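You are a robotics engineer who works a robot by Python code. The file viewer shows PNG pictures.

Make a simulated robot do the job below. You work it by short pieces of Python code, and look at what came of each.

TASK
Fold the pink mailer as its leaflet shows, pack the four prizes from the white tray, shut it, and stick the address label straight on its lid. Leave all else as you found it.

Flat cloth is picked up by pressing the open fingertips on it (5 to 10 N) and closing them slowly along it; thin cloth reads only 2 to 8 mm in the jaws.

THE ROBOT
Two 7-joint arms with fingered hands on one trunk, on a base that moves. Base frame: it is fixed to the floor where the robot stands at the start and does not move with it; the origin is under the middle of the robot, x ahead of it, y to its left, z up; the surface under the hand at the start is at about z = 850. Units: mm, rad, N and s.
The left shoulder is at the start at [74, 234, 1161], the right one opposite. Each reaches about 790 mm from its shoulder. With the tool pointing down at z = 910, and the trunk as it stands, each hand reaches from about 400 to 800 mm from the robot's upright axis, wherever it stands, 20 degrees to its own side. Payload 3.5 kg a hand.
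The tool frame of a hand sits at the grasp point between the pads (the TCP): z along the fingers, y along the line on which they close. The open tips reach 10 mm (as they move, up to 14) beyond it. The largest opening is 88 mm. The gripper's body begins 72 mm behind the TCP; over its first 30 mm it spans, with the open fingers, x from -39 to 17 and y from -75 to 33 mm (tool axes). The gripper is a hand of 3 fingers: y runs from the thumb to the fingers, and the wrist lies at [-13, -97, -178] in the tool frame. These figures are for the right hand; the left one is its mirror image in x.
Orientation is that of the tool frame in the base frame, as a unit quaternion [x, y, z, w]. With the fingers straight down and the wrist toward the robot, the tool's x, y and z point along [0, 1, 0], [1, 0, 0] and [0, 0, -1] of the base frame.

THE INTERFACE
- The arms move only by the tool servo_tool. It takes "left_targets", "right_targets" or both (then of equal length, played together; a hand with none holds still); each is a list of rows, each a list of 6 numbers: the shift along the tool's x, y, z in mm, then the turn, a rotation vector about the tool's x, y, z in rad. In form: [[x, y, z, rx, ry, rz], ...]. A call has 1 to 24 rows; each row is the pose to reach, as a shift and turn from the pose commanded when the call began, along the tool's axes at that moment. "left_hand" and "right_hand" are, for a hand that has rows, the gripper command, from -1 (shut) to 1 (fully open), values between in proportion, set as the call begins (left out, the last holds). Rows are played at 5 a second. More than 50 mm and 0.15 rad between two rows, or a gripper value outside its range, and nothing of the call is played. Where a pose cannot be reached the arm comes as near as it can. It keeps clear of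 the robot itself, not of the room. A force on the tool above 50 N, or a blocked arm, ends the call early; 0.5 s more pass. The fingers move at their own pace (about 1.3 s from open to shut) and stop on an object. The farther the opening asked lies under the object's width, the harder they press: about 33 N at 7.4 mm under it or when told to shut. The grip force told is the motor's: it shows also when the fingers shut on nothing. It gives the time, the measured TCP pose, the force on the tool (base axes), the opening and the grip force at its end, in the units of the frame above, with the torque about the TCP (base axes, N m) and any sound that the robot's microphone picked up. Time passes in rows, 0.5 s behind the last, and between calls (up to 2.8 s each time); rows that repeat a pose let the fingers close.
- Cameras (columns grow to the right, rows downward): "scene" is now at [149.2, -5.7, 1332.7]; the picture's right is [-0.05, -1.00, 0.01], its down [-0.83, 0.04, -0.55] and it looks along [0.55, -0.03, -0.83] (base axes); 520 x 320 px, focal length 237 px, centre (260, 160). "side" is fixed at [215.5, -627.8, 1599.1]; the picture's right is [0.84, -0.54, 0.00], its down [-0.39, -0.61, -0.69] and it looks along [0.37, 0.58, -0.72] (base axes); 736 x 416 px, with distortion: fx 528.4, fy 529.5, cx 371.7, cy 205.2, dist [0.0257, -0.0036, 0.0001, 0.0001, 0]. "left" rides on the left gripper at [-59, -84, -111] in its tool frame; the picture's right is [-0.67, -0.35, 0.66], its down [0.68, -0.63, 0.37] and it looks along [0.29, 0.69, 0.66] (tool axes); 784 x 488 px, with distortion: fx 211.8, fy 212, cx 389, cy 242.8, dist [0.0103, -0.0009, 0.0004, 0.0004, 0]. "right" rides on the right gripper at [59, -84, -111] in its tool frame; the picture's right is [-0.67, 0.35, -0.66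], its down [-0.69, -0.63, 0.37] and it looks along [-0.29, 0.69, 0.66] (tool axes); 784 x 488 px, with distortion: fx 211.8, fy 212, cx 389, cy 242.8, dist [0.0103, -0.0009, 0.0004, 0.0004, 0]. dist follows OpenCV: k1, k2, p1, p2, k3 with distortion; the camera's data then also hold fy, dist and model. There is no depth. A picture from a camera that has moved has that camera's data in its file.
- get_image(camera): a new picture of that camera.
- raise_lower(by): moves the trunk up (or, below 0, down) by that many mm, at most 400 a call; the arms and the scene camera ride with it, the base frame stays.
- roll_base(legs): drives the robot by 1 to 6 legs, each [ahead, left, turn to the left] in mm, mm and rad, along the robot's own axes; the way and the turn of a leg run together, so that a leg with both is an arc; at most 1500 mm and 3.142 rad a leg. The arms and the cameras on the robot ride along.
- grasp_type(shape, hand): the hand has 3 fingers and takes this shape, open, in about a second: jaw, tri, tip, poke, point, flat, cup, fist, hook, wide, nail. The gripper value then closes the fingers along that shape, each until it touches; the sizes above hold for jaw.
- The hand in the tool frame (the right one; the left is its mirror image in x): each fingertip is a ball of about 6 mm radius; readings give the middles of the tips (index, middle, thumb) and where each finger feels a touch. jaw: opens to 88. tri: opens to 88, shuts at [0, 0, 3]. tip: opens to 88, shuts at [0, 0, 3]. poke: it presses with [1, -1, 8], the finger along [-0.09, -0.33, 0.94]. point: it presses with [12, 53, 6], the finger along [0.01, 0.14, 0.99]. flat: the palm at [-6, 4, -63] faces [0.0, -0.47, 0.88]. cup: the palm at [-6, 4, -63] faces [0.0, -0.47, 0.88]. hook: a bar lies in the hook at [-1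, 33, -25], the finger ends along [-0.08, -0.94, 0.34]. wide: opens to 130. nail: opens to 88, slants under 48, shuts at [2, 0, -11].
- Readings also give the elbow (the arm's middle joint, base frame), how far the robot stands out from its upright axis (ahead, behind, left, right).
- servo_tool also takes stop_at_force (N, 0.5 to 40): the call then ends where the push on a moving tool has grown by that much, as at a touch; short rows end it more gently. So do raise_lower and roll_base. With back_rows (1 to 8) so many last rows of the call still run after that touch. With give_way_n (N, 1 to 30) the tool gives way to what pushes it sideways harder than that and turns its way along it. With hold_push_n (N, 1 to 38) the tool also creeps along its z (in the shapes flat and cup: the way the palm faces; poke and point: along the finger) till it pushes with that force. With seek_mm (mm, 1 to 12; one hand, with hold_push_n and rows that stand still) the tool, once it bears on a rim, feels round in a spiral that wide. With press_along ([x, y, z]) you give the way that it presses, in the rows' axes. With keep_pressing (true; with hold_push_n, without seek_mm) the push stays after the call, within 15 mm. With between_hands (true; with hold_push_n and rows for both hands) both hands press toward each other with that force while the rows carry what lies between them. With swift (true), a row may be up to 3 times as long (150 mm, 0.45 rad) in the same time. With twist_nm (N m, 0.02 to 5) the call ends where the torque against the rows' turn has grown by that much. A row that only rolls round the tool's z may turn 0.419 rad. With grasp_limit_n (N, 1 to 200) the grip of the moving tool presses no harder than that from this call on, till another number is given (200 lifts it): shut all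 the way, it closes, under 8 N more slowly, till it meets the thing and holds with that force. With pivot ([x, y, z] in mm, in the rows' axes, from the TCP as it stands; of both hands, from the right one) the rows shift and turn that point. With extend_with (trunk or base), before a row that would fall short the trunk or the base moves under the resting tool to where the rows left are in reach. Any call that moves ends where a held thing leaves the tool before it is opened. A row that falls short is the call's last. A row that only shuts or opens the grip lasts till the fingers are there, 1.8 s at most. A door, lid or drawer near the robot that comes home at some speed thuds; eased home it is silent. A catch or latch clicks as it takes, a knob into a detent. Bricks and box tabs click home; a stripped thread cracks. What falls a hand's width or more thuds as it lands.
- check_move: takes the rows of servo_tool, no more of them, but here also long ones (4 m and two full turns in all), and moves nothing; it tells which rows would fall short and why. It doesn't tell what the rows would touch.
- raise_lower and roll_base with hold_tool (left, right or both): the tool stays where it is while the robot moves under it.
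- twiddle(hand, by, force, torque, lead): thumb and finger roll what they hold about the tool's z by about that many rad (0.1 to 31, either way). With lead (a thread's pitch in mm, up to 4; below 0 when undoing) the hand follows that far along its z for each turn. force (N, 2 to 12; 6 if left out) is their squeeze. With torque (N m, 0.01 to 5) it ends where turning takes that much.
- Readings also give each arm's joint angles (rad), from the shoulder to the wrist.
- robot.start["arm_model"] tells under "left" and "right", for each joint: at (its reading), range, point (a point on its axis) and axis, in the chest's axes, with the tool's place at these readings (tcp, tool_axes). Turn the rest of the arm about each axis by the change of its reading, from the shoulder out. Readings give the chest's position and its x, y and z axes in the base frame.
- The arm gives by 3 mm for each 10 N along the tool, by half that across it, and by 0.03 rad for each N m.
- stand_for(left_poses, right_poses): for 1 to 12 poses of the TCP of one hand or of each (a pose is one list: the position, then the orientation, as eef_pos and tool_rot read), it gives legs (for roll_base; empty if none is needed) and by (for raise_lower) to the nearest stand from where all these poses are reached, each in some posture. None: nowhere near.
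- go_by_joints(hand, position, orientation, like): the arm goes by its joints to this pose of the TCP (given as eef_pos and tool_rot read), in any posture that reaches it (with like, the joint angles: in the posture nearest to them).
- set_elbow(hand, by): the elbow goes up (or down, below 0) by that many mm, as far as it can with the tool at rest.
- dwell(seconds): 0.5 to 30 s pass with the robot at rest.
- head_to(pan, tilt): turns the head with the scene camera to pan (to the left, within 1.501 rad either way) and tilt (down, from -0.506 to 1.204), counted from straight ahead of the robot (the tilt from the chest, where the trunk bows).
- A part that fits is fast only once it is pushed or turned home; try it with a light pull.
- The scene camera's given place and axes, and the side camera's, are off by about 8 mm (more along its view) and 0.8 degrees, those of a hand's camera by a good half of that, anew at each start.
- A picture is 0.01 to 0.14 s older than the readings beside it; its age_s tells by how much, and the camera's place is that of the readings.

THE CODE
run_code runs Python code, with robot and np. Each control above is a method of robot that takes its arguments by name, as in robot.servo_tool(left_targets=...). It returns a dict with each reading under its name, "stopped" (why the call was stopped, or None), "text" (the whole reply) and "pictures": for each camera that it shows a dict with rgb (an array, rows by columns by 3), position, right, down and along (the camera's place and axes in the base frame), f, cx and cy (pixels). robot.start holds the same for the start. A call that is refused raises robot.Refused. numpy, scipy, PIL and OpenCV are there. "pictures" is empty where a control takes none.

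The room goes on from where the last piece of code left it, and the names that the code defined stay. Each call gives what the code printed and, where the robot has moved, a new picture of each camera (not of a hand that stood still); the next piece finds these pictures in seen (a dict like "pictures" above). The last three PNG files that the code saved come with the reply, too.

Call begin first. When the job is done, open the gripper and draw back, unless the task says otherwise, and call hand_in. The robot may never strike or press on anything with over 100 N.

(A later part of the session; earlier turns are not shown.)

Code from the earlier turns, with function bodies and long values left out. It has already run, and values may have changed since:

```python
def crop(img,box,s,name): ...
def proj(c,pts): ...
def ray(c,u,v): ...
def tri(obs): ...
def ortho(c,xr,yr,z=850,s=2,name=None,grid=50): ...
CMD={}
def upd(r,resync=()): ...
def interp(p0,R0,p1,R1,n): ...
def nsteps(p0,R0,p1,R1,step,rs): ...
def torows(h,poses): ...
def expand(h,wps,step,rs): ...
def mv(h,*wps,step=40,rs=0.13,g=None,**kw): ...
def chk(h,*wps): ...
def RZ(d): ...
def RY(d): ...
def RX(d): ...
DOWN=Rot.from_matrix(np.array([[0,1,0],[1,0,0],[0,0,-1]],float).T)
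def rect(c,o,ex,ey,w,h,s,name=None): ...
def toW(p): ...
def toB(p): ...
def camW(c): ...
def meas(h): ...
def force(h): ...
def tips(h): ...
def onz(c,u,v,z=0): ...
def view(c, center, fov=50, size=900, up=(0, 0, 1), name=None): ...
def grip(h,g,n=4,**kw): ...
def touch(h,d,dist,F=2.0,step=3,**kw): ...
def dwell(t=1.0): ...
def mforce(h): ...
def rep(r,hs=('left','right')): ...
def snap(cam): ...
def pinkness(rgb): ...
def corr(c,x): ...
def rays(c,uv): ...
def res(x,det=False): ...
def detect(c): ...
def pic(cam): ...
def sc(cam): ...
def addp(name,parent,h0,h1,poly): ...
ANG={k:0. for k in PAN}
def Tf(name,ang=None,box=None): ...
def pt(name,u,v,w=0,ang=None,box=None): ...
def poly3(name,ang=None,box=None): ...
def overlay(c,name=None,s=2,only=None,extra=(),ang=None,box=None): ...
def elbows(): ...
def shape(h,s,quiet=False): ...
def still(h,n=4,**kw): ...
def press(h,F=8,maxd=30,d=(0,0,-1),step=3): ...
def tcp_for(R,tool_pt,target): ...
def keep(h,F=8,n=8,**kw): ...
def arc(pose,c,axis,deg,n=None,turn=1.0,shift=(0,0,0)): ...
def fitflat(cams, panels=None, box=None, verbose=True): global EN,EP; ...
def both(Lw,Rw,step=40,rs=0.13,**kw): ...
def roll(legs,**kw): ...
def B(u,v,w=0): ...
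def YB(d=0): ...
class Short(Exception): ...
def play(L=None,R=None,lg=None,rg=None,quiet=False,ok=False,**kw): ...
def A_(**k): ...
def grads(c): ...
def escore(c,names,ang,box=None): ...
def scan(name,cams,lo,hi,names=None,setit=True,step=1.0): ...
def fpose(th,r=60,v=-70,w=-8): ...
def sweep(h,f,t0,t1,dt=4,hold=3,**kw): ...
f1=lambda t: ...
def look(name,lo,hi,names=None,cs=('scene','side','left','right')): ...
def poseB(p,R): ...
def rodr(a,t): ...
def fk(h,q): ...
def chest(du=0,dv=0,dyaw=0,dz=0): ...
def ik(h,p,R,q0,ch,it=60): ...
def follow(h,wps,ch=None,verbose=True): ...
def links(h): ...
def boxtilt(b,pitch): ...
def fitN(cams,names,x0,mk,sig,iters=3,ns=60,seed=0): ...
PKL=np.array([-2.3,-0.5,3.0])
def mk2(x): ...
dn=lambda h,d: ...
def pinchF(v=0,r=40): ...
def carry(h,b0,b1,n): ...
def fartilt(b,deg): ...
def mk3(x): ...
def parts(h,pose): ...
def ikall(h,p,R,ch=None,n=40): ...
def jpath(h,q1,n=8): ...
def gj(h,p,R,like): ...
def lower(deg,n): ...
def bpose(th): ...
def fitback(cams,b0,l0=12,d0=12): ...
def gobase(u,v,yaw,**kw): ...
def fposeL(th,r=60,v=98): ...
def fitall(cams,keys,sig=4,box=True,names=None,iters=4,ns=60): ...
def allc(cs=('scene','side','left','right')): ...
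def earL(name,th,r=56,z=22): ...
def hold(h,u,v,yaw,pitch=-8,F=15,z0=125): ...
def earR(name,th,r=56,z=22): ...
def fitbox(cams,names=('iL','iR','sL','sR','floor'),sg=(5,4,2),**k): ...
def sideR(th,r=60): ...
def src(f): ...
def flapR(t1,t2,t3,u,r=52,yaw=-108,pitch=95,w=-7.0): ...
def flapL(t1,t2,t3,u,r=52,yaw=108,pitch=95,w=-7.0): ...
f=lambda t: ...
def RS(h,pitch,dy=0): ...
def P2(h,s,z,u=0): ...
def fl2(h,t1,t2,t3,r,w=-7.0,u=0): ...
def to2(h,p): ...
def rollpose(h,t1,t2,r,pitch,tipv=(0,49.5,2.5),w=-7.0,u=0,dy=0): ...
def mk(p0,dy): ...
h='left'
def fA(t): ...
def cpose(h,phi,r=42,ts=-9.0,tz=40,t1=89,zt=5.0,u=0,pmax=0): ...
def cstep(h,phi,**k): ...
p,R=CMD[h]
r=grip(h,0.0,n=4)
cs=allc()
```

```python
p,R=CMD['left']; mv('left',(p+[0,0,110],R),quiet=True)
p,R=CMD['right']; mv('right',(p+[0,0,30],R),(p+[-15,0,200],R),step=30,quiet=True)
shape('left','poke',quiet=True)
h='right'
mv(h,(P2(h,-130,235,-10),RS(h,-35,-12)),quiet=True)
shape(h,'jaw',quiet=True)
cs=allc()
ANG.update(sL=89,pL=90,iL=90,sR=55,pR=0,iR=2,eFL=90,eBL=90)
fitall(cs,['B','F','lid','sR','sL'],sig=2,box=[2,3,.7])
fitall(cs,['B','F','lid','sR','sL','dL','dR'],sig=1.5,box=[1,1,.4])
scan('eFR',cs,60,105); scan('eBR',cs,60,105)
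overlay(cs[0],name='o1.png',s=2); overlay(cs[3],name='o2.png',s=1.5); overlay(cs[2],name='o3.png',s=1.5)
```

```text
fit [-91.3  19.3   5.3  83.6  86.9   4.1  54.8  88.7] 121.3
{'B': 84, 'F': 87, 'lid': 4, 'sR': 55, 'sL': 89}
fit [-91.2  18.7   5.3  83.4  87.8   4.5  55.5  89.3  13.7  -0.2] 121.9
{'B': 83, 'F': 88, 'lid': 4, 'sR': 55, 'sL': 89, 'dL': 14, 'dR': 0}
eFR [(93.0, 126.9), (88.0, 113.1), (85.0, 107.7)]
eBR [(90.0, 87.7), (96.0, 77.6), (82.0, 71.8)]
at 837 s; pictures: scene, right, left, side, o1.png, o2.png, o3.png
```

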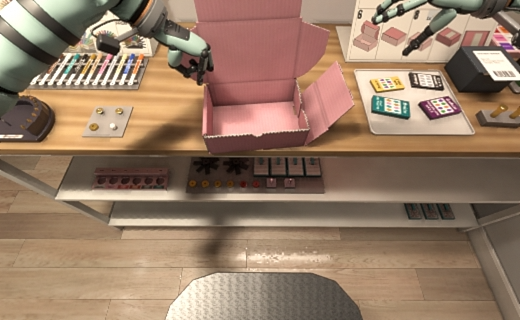

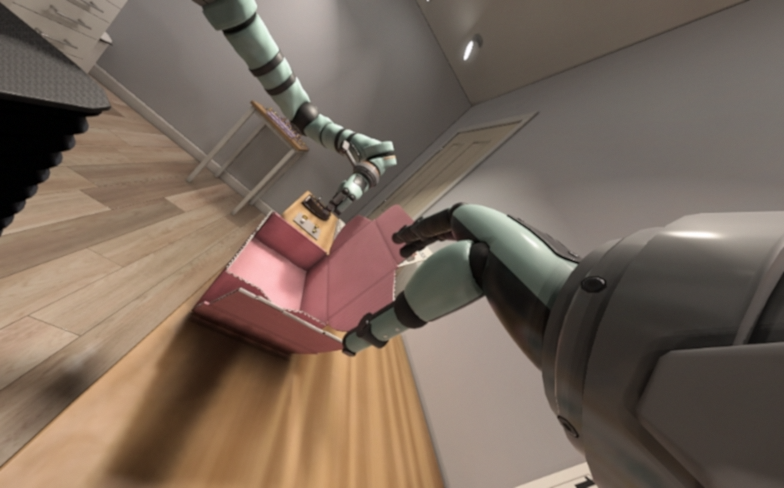

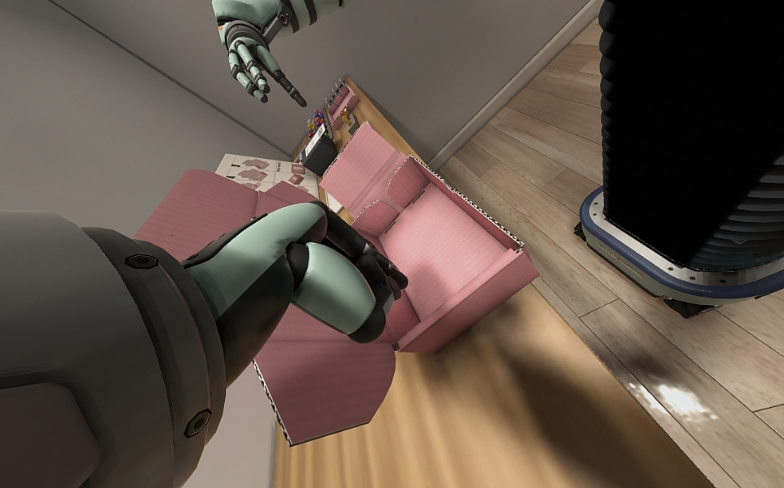

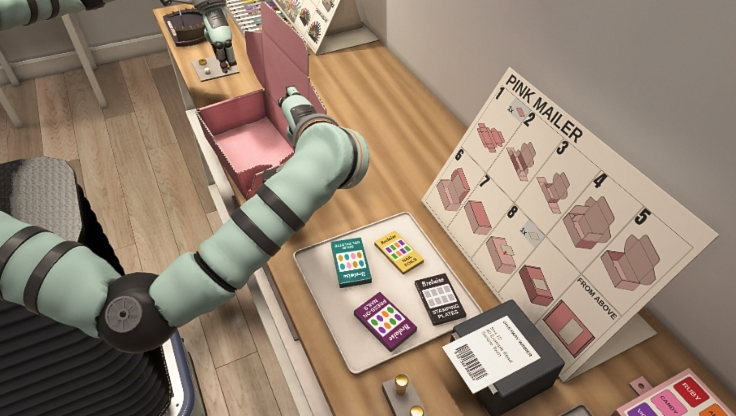

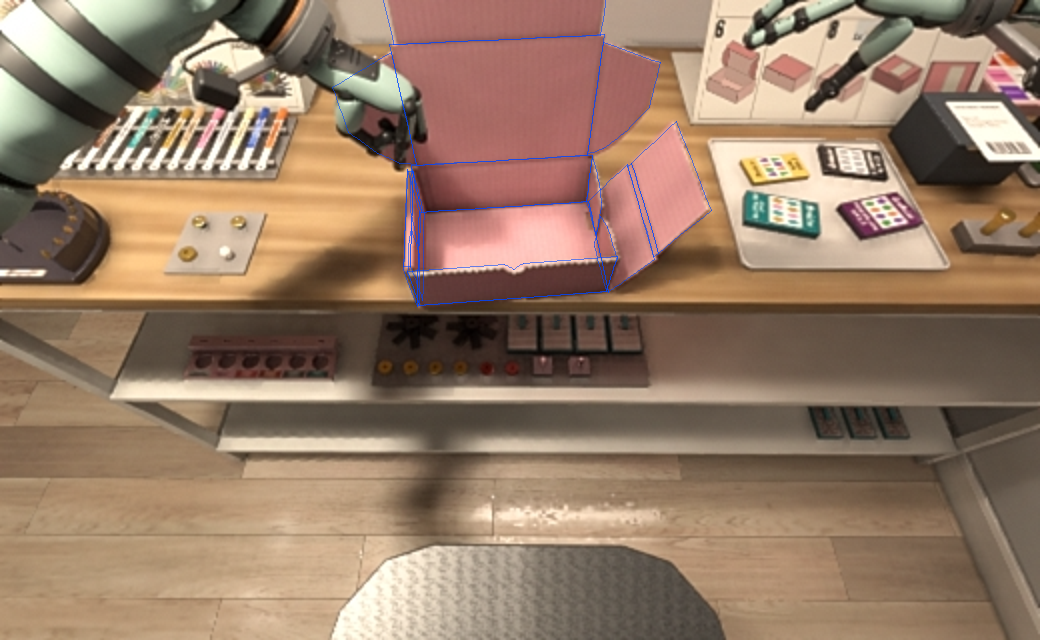

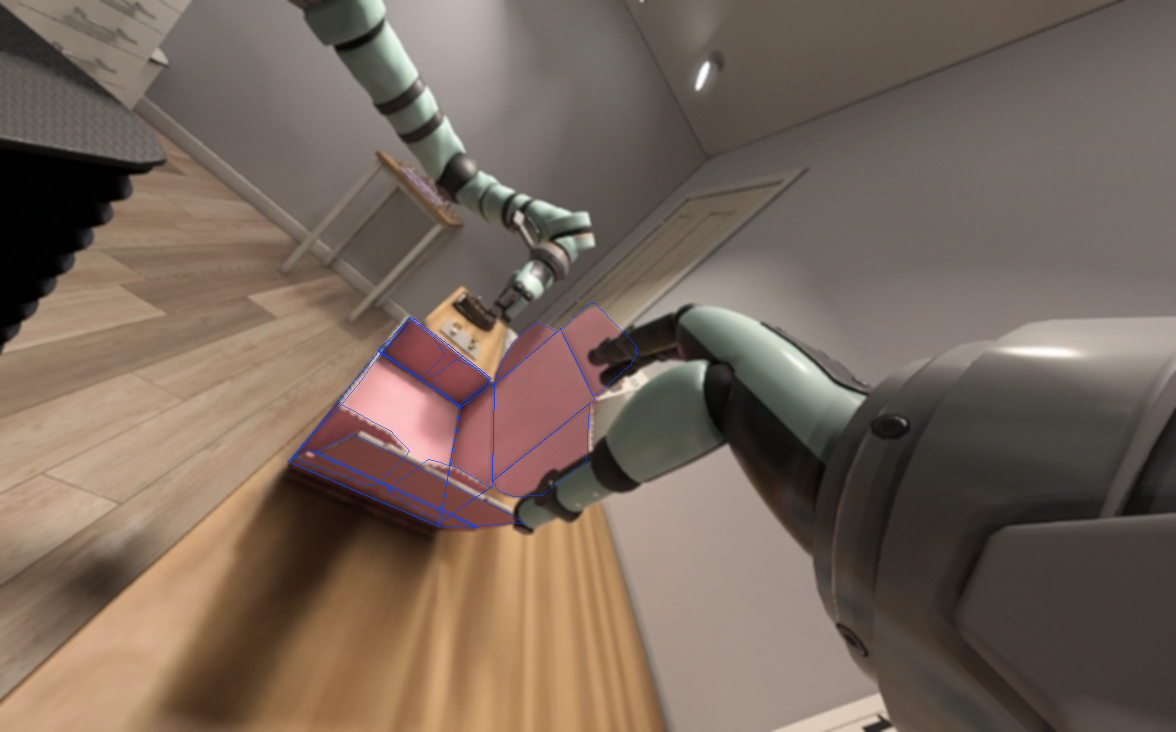

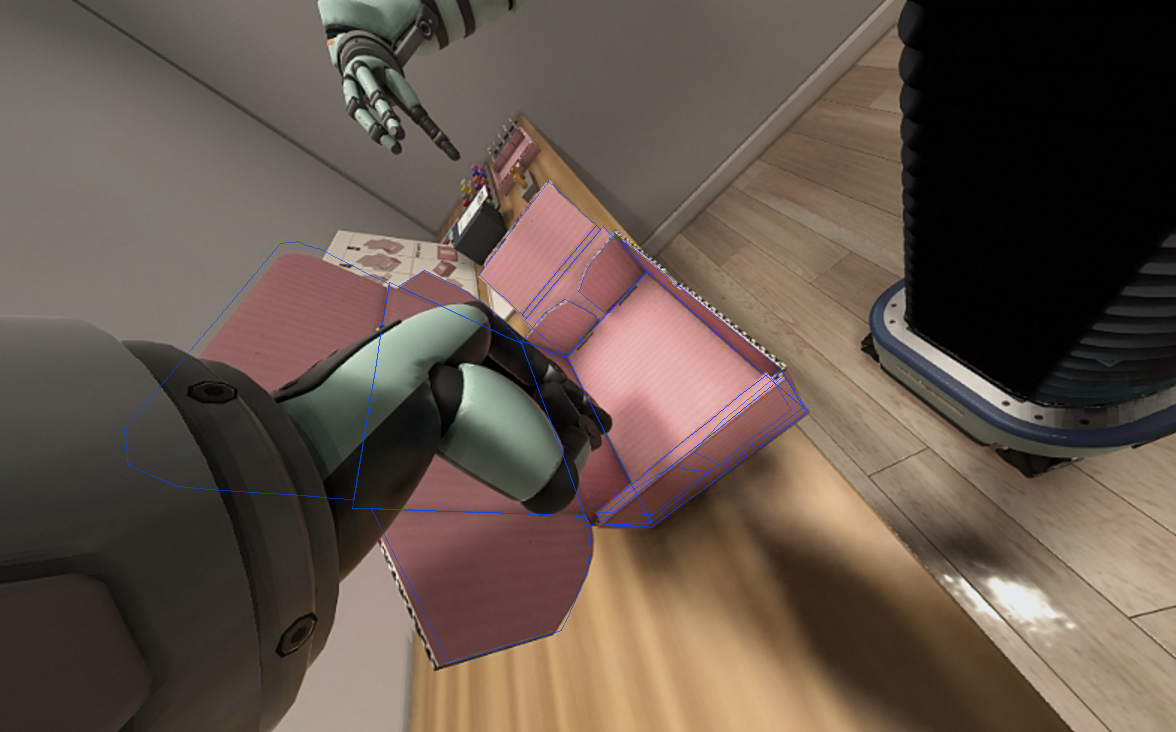

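```python
def fA(t):
    t1=np.interp(t,[48,57,114],[48,55,90]); t2=(t-t1)/2
    return rollpose(h,t1,t2,np.interp(t,[114,180],[50,46]),np.interp(t,[114,180],[-40,-33]),dy=np.interp(t,[114,180],[-20,-5]))
er=follow(h,[fA(48),fA(80),fA(114),fA(150),fA(182),cpose(h,32)[0],cpose(h,73)[0]])
print(fA(48)[0]+fA(48)[1].apply([0,-50,1]),parts(h,fA(48)))
if max(er)<2:
    Rl=YB(-76)*DOWN
    mv('left',(tcp_for(Rl,PKL,B(-5,30,130)),Rl),quiet=True)
    hold('left',-5,30,-76,pitch=0,F=17,z0=100)
    p,R=fA(48); mv(h,(p+[0,-10,90],R),(p,R),step=25)
    sweep(h,fA,50,182,dt=5)
    cs=allc()
    ANG.update(sR=90,pR=45,iR=45)
    fitall(cs,['sR','pR','iR','B','F'],sig=[2,8,8,2,1],box=[1.5,2,.6],names=['sR','iR','sL','floor','F','B','lid','dR'])
    overlay(cs[0],name='o1.png',s=2); overlay(cs[2],name='o2.png',s=1.5,only=['sR','iR','floor','eFR','eBR'])
    print([to2(h,t) for t in tips(h)])
```

```text
r err 0 q [0.65, 0.85, -0.33, 1.3, 2.61, -1.37, -1.01] elbow [-404. -441.  137.] wrist [-118. -411.  137.]
  r err 0 q [0.68, 0.87, -0.39, 1.47, 2.52, -1.19, -0.93] elbow [-397. -442.  144.] wrist [-122. -363.  168.]
  r err 0 q [0.72, 0.82, -0.47, 1.58, 2.36, -1.02, -0.85] elbow [-385. -427.  139.] wrist [-128. -304.  173.]
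  r err 0 q [0.84, 0.75, -0.55, 1.43, 2.43, -1.19, -0.88] elbow [-356. -402.  146.] wrist [ -97. -279.  169.]
  r err 0 q [0.92, 0.68, -0.61, 1.26, 2.49, -1.36, -0.93] elbow [-336. -379.  150.] wrist [ -72. -266.  156.]
  r err 0 q [1.05, 0.68, -0.73, 1.22, 2.42, -1.44, -0.84] elbow [-311. -365.  178.] wrist [ -55. -235.  184.]
  r err 0 q [1.22, 0.7, -0.94, 1.29, 2.19, -1.47, -0.58] elbow [-290. -356.  217.] wrist [ -60. -183.  220.]
[ -91.8 -262.2   30.1] {'cam': array([-174., -342.,   94.]), 'flange': array([-105., -353.,  128.]), 'wrist': array([-118., -412.,  137.]), 'knuckle': array([ -87., -245.,  139.])}
L p [-95.8  46.1  11.3] err [ 0.7 -2.2 -0.3] dR 0.009 F [ 2.8 -0.6 15.4] gap 0.2 gf 0.0 tips [[-99, 48, 10], [-90, 53, 51], [-102, 48, 45]]
  | left_still pressing with: 17 | left_touch: [[-4.4, 0.7, 7.9], -, -]
R p [ -80.9 -226.6   63.7] err [ 1.3 -0.8  0.7] dR 0.011 F [-0.   0.1 -0.1] gap 87.3 gf 0.1 tips [[-77, -188, 93], [-62, -190, 94], [-90, -263, 30]]
  | left_still pressing with: 17 | left_touch: [[-4.6, 3.4, 7.7], -, -]
R p [-85.7 -88.8  60.4] err [-0.5 -1.2  1. ] dR 0.006 F [-0.3 -0.3  2. ] gap 85.4 gf 0.1 tips [[-91, -46, 86], [-77, -46, 85], [-85, -130, 32]]
  | left_still pressing with: 17 | left_touch: [[-4.6, 3.9, 9.7], -, -] | right_touch: [[4.6, 46.7, 5.6], [-9.0, 48.1, 7.0], -]
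fit [-92.4  18.9   5.8  89.   46.3  43.6  83.   88.6] 101.0
{'sR': 89, 'pR': 46, 'iR': 44, 'B': 83, 'F': 89}
[array([50.3, 86.2, -5.3]), array([49.3, 85.3,  8.5]), array([-34.3,  31.8,  -8.2])]
at 854 s; pictures: scene, right, left, side, o1.png, o2.png
```

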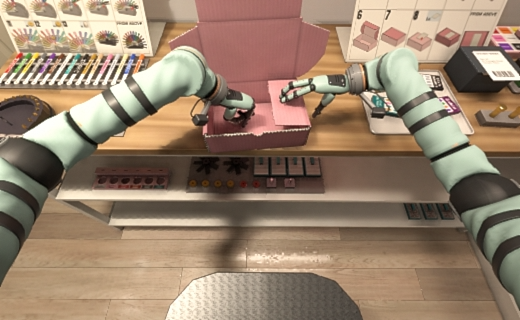

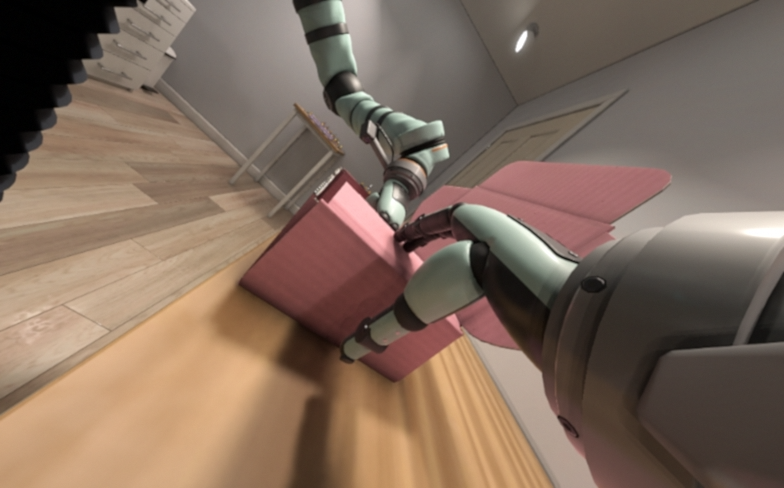

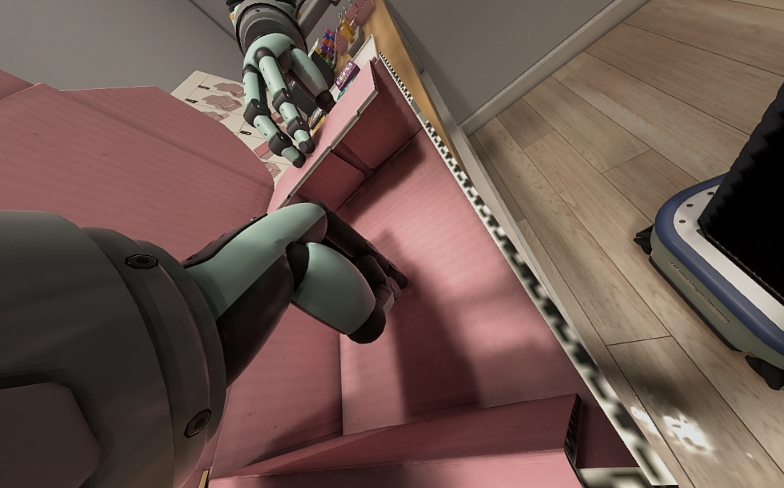

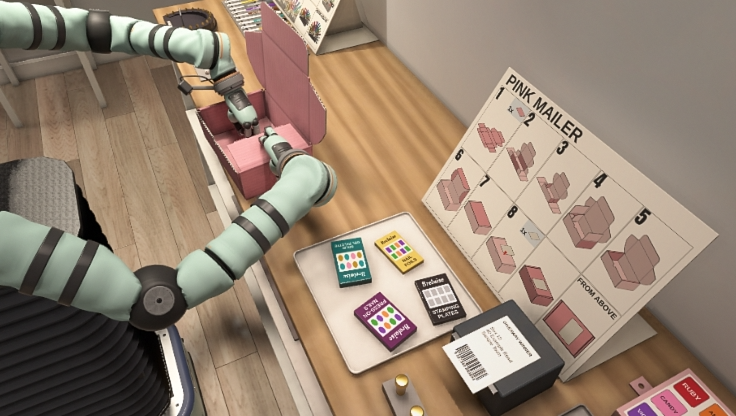

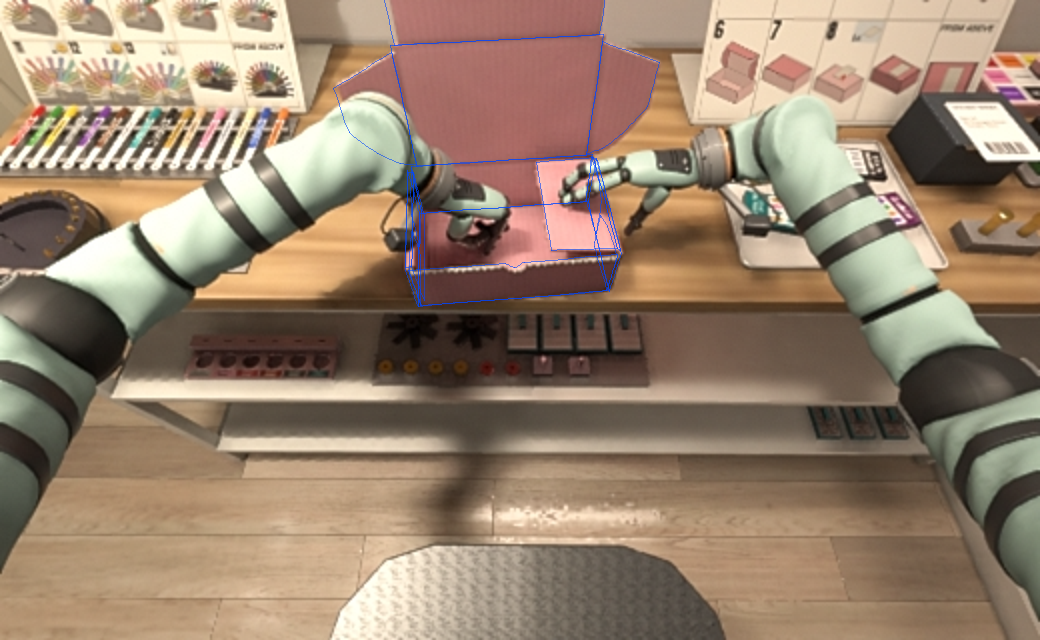

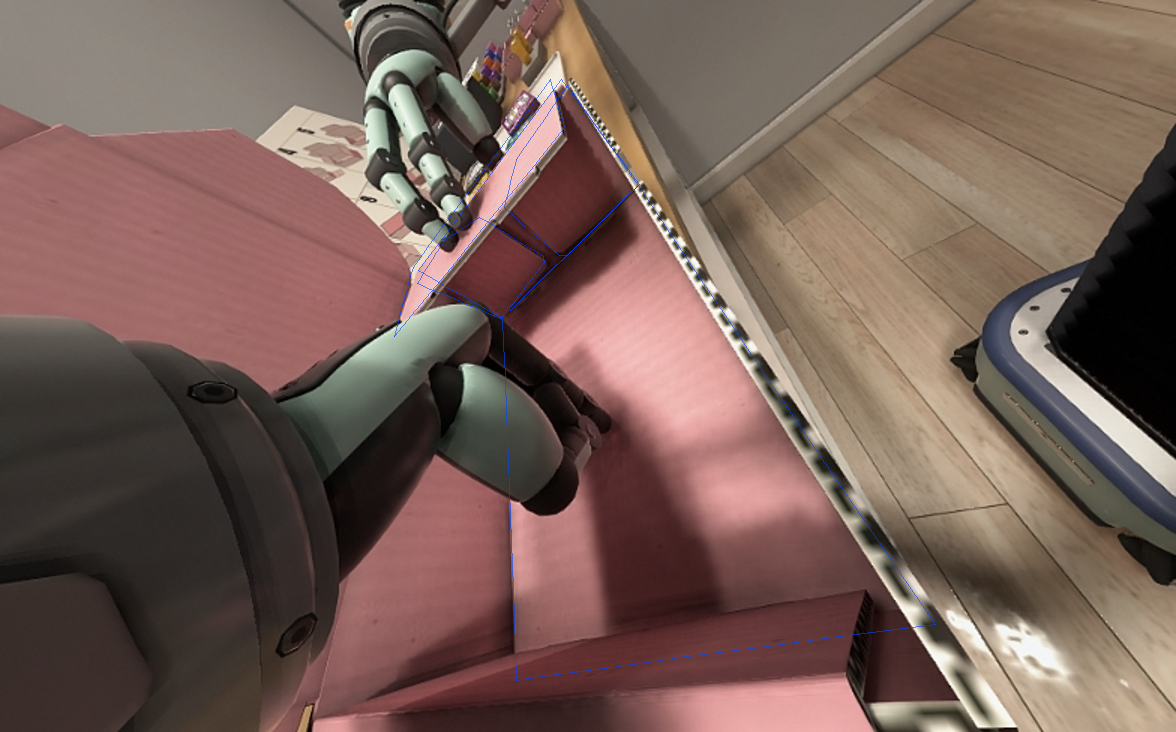

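```python
cstep(h,8,r=45,ts=-22,tz=35)
cstep(h,18,r=46,ts=-11.5,tz=37)
cstep(h,32,r=47,ts=-10,tz=37)
cstep(h,46,r=48,ts=-9.5,tz=36)
cstep(h,60,r=48,ts=-9.5,tz=35)
cstep(h,71,r=48,ts=-9,tz=34)
cs=allc()
view(cs[2],B(0,-100,35),fov=55,size=800,name='v1.png')
```

```text
phi 8 g 0.64 F [-0.2  0.8  1.9] gf 4.9 gap 75.5 [[46.6, 81.9, -4.2], [47.3, 84.0, 10.9], [-19.6, 40.8, 1.6]] ['right_touch: [[4.7, 39.6, 7.8], -, -]']
phi 18 g 0.33 F [-0.2 -0.2  1.3] gf 5.4 gap 58.2 [[49.2, 73.2, -3.3], [51.3, 74.4, 10.0], [-9.5, 40.9, 0.8]] ['right_touch: [[4.8, 31.7, 6.7], -, [0.8, -28.0, 5.3]]']
phi 32 g 0.14 F [ 0.2 -0.6  2.5] gf 0.6 gap 47.0 [[46.3, 61.9, -3.3], [47.3, 61.7, 11.0], [-8.6, 40.5, 1.6]] ['right_touch: [[5.2, 25.6, 6.8], -, [1.0, -24.0, 5.2]]']
phi 46 g -0.04 F [ 0.9 -0.5  2.6] gf 0.8 gap 40.8 [[42.7, 51.6, -3.3], [44.5, 51.9, 10.2], [-8.1, 41.7, 1.3]] ['right_touch: [[4.9, 23.1, 5.8], -, [0.5, -20.2, 3.7]]']
phi 60 g -0.24 F [ 1.6 -2.1  2.8] gf 4.0 gap 30.9 [[29.8, 40.8, -5.1], [32.5, 42.9, 8.9], [-8.3, 39.7, 0.7]] ['right_touch: [[4.1, 16.1, 5.1], -, [-0.7, -15.3, 2.9]]']
phi 71 g -0.43 F [ 0.6 -3.3  4.8] gf 2.3 gap 23.8 [[25.4, 34.4, -3.4], [28.7, 34.1, 10.9], [-8.5, 35.6, 0.2]] ['right_touch: [[4.2, 11.4, 3.8], -, [1.2, -12.4, 1.5]]']
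at 863 s; pictures: scene, right, side, v1.png
```

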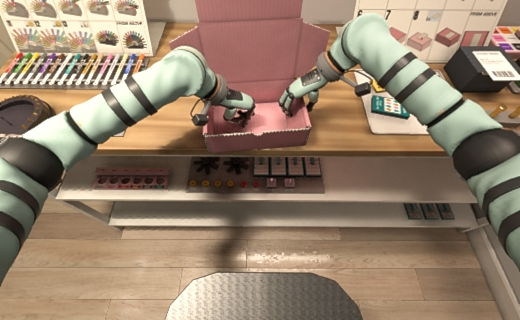

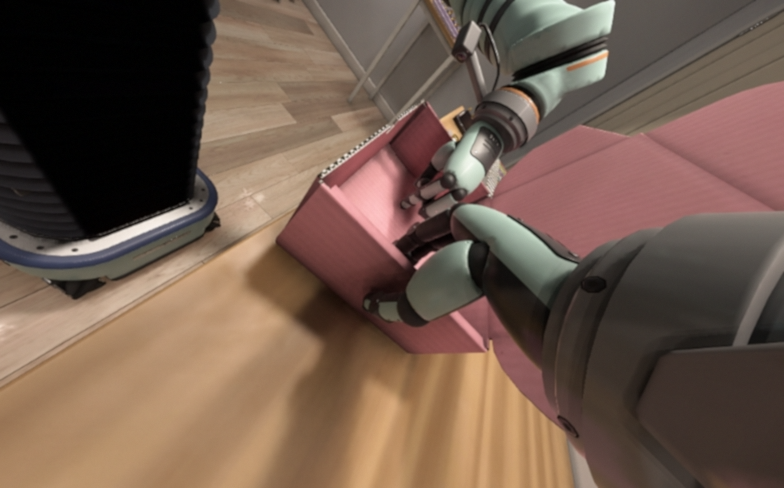

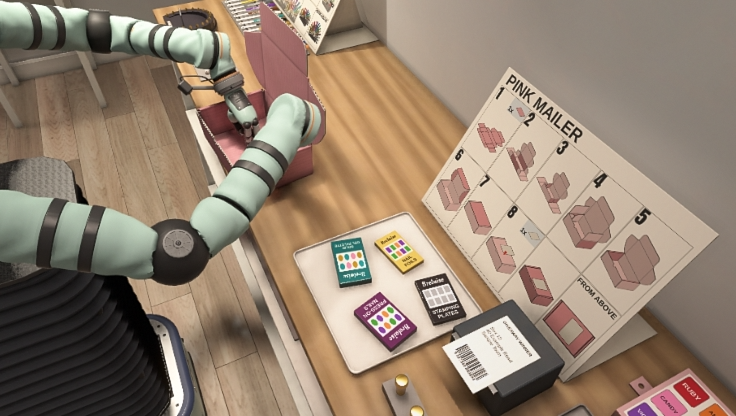

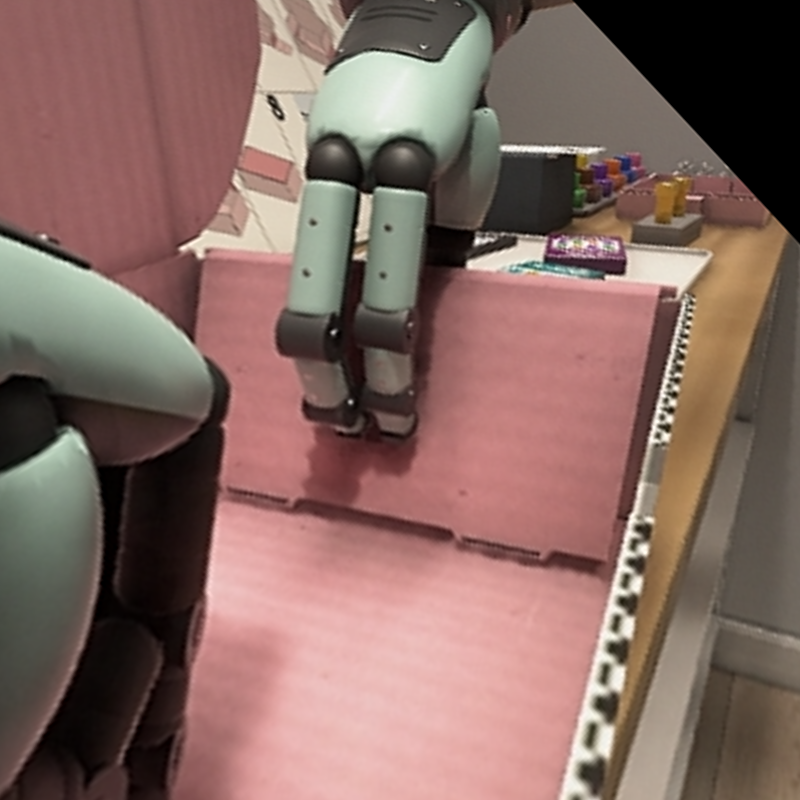

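```python
R=RS(h,0)
p=tcp_for(R,[0,0,4],P2(h,6.5,36.5))
r=mv(h,*[(p,R)]*5,step=4,g=-1,grasp_limit_n=18)
print([to2(h,t).tolist() for t in tips(h)])
p=tcp_for(R,[0,0,4],P2(h,3.5,38))
r=mv(h,*[(p,R)]*6,step=4,g=-1,grasp_limit_n=34)
print([to2(h,t).tolist() for t in tips(h)])
cs=allc()
view(cs[2],B(0,-100,35),fov=55,size=800,name='v1.png')
```

```text
R p [-80.9 -89.7  40.8] err [ 0.5 -0.7  0.3] dR 0.007 F [-0.8 -0.9 -0. ] gap 17.7 gf 17.7 tips [[-86, -76, 38], [-73, -74, 39], [-80, -104, 39]]
  | left_still pressing with: 17 | left_touch: [[-3.7, 3.9, 9.5], -, -] | right_touch: [[4.1, 11.4, 4.5], [-9.0, 11.2, 2.8], [1.2, -9.5, 2.1]]
[[20.1, 37.7, -3.7], [20.2, 39.0, 10.3], [-8.3, 38.8, -0.5]]
R p [-81.  -94.5  42.3] err [ 0.1 -2.4  0.3] dR 0.007 F [ 1.1 -2.8 -0.9] gap 10.0 gf 33.1 tips [[-85, -87, 41], [-74, -86, 42], [-81, -103, 41]]
  | left_still pressing with: 17 | left_touch: [[-3.5, 4.1, 8.4], -, -] | right_touch: [[3.5, 6.0, 0.2], [-7.9, 4.8, 1.0], [-0.4, -5.8, 1.5]]
[[8.6, 40.6, -3.8], [8.9, 41.8, 7.4], [-7.1, 41.3, -0.5]]
at 867 s; pictures: scene, right, side, v1.png
```

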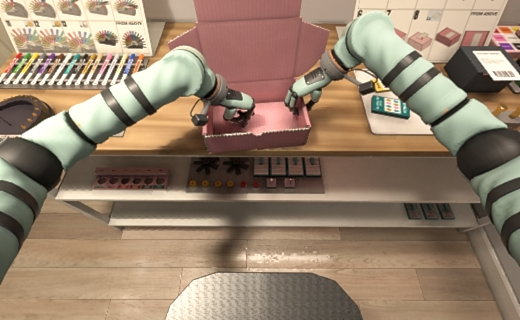

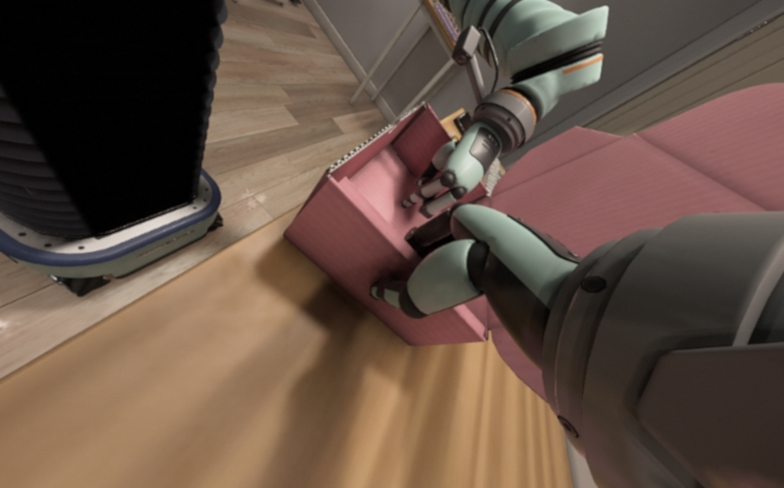

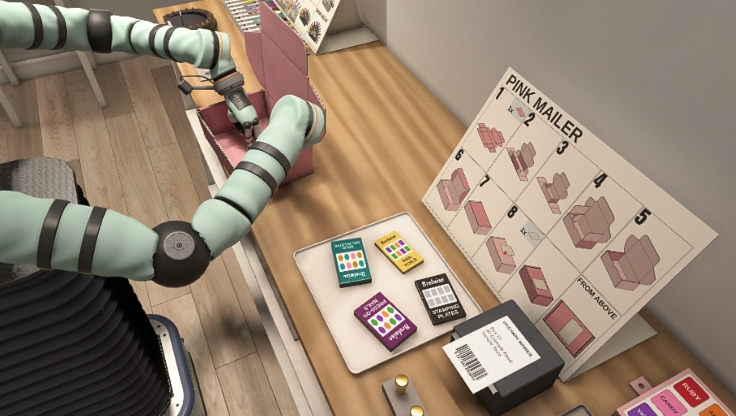

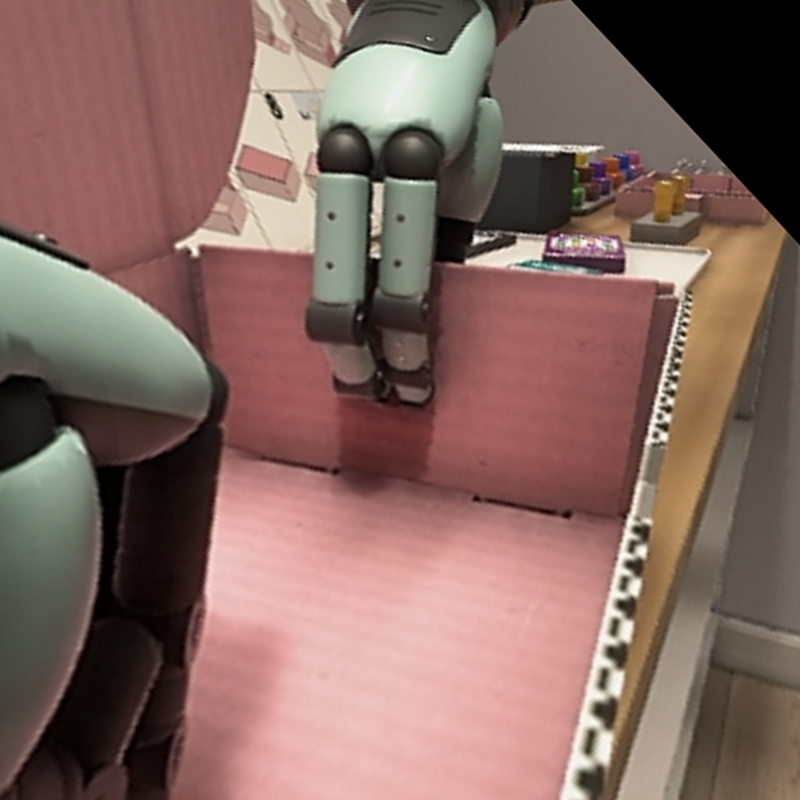

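```python
r=grip(h,-0.6,n=4)
r=grip(h,0.0,n=4)
cs=allc()
view(cs[2],B(0,-100,35),fov=55,size=800,name='v1.png')
```

```text
R p [-80.6 -92.3  43.8] err [ 0.6 -0.3  1.8] dR 0.009 F [ 0.2 -1.7 -1.9] gap 18.2 gf 0.0 tips [[-85, -84, 42], [-73, -81, 42], [-80, -103, 44]]
  | left_still pressing with: 17 | left_touch: [[-4.4, 4.6, 9.3], -, -] | right_touch: [[4.1, 3.7, 2.2], -, [0.7, -6.0, 0.1]] | heard: click, click
R p [-80.9 -91.8  43.8] err [0.2 0.2 1.8] dR 0.007 F [ 0.2 -0.3 -0. ] gap 42.5 gf 0.1 tips [[-88, -64, 41], [-75, -64, 40], [-78, -121, 40]]
  | left_still pressing with: 17 | left_touch: [[-3.5, 5.5, 8.7], -, -]
at 870 s; pictures: scene, right, side, v1.png
```

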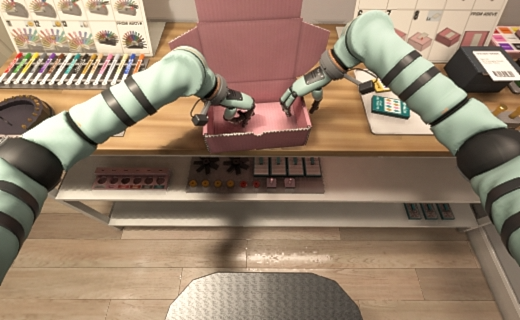

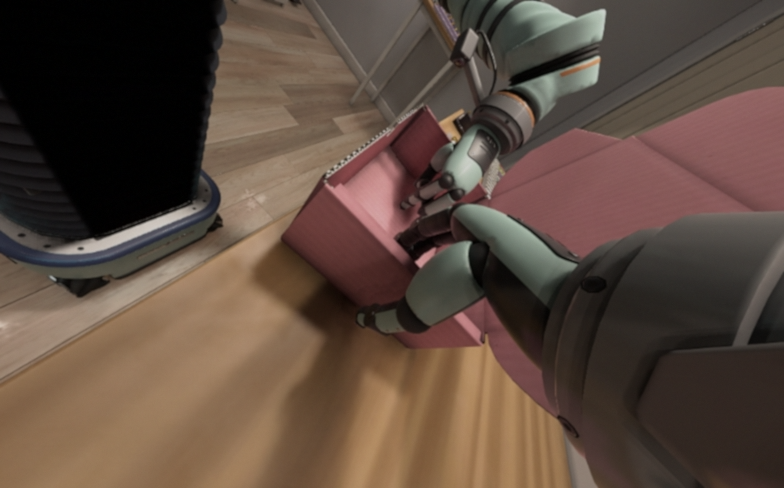

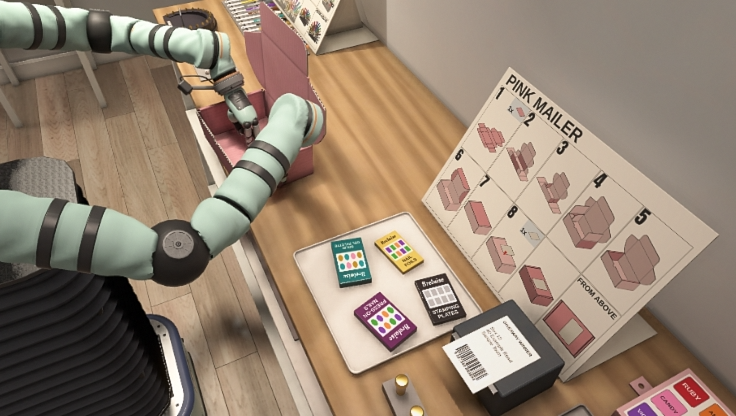

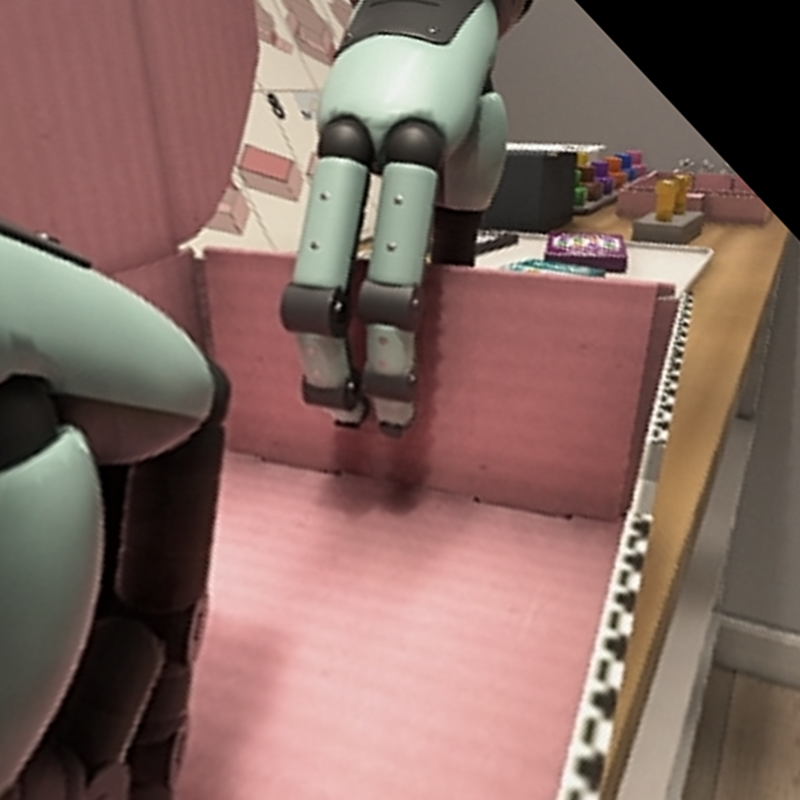

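```python
p,R=CMD['right']; mv('right',(p+[0,0,100],R),(p+[-40,-60,230],YB(45)*RY(-15)*DOWN),quiet=True)
p,R=CMD['left']; mv('left',(p+[0,0,30],R),(p+[-15,0,130],R),(P2('left',3.5,150,-35),RS('left',-5,3)),step=30,quiet=True)
shape('left','jaw',quiet=True)
cs=allc()
ANG.update(sR=89,pR=90,iR=90,eFR=90,eBR=90)
fitall(cs,['B','F','lid','sR','sL'],sig=2,box=[2,3,.7])
fitall(cs,['B','F','lid','sR','sL','dL','dR','tuck'],sig=1.5,box=[1,1,.4])
overlay(cs[0],name='o1.png',s=2); overlay(cs[3],name='o2.png',s=1.5); overlay(cs[1],name='o3.png',s=2)
```

```text
fit [-91.7  19.1   5.9  83.8  84.1   4.2  85.3  91. ] 117.1
{'B': 84, 'F': 84, 'lid': 4, 'sR': 85, 'sL': 91}
fit [-91.6  18.8   6.2  83.2  84.1   5.4  87.7  90.2  14.3   2.9   0.1] 118.8
{'B': 83, 'F': 84, 'lid': 5, 'sR': 88, 'sL': 90, 'dL': 14, 'dR': 3, 'tuck': 0}
at 877 s; pictures: scene, right, left, side, o1.png, o2.png, o3.png
```

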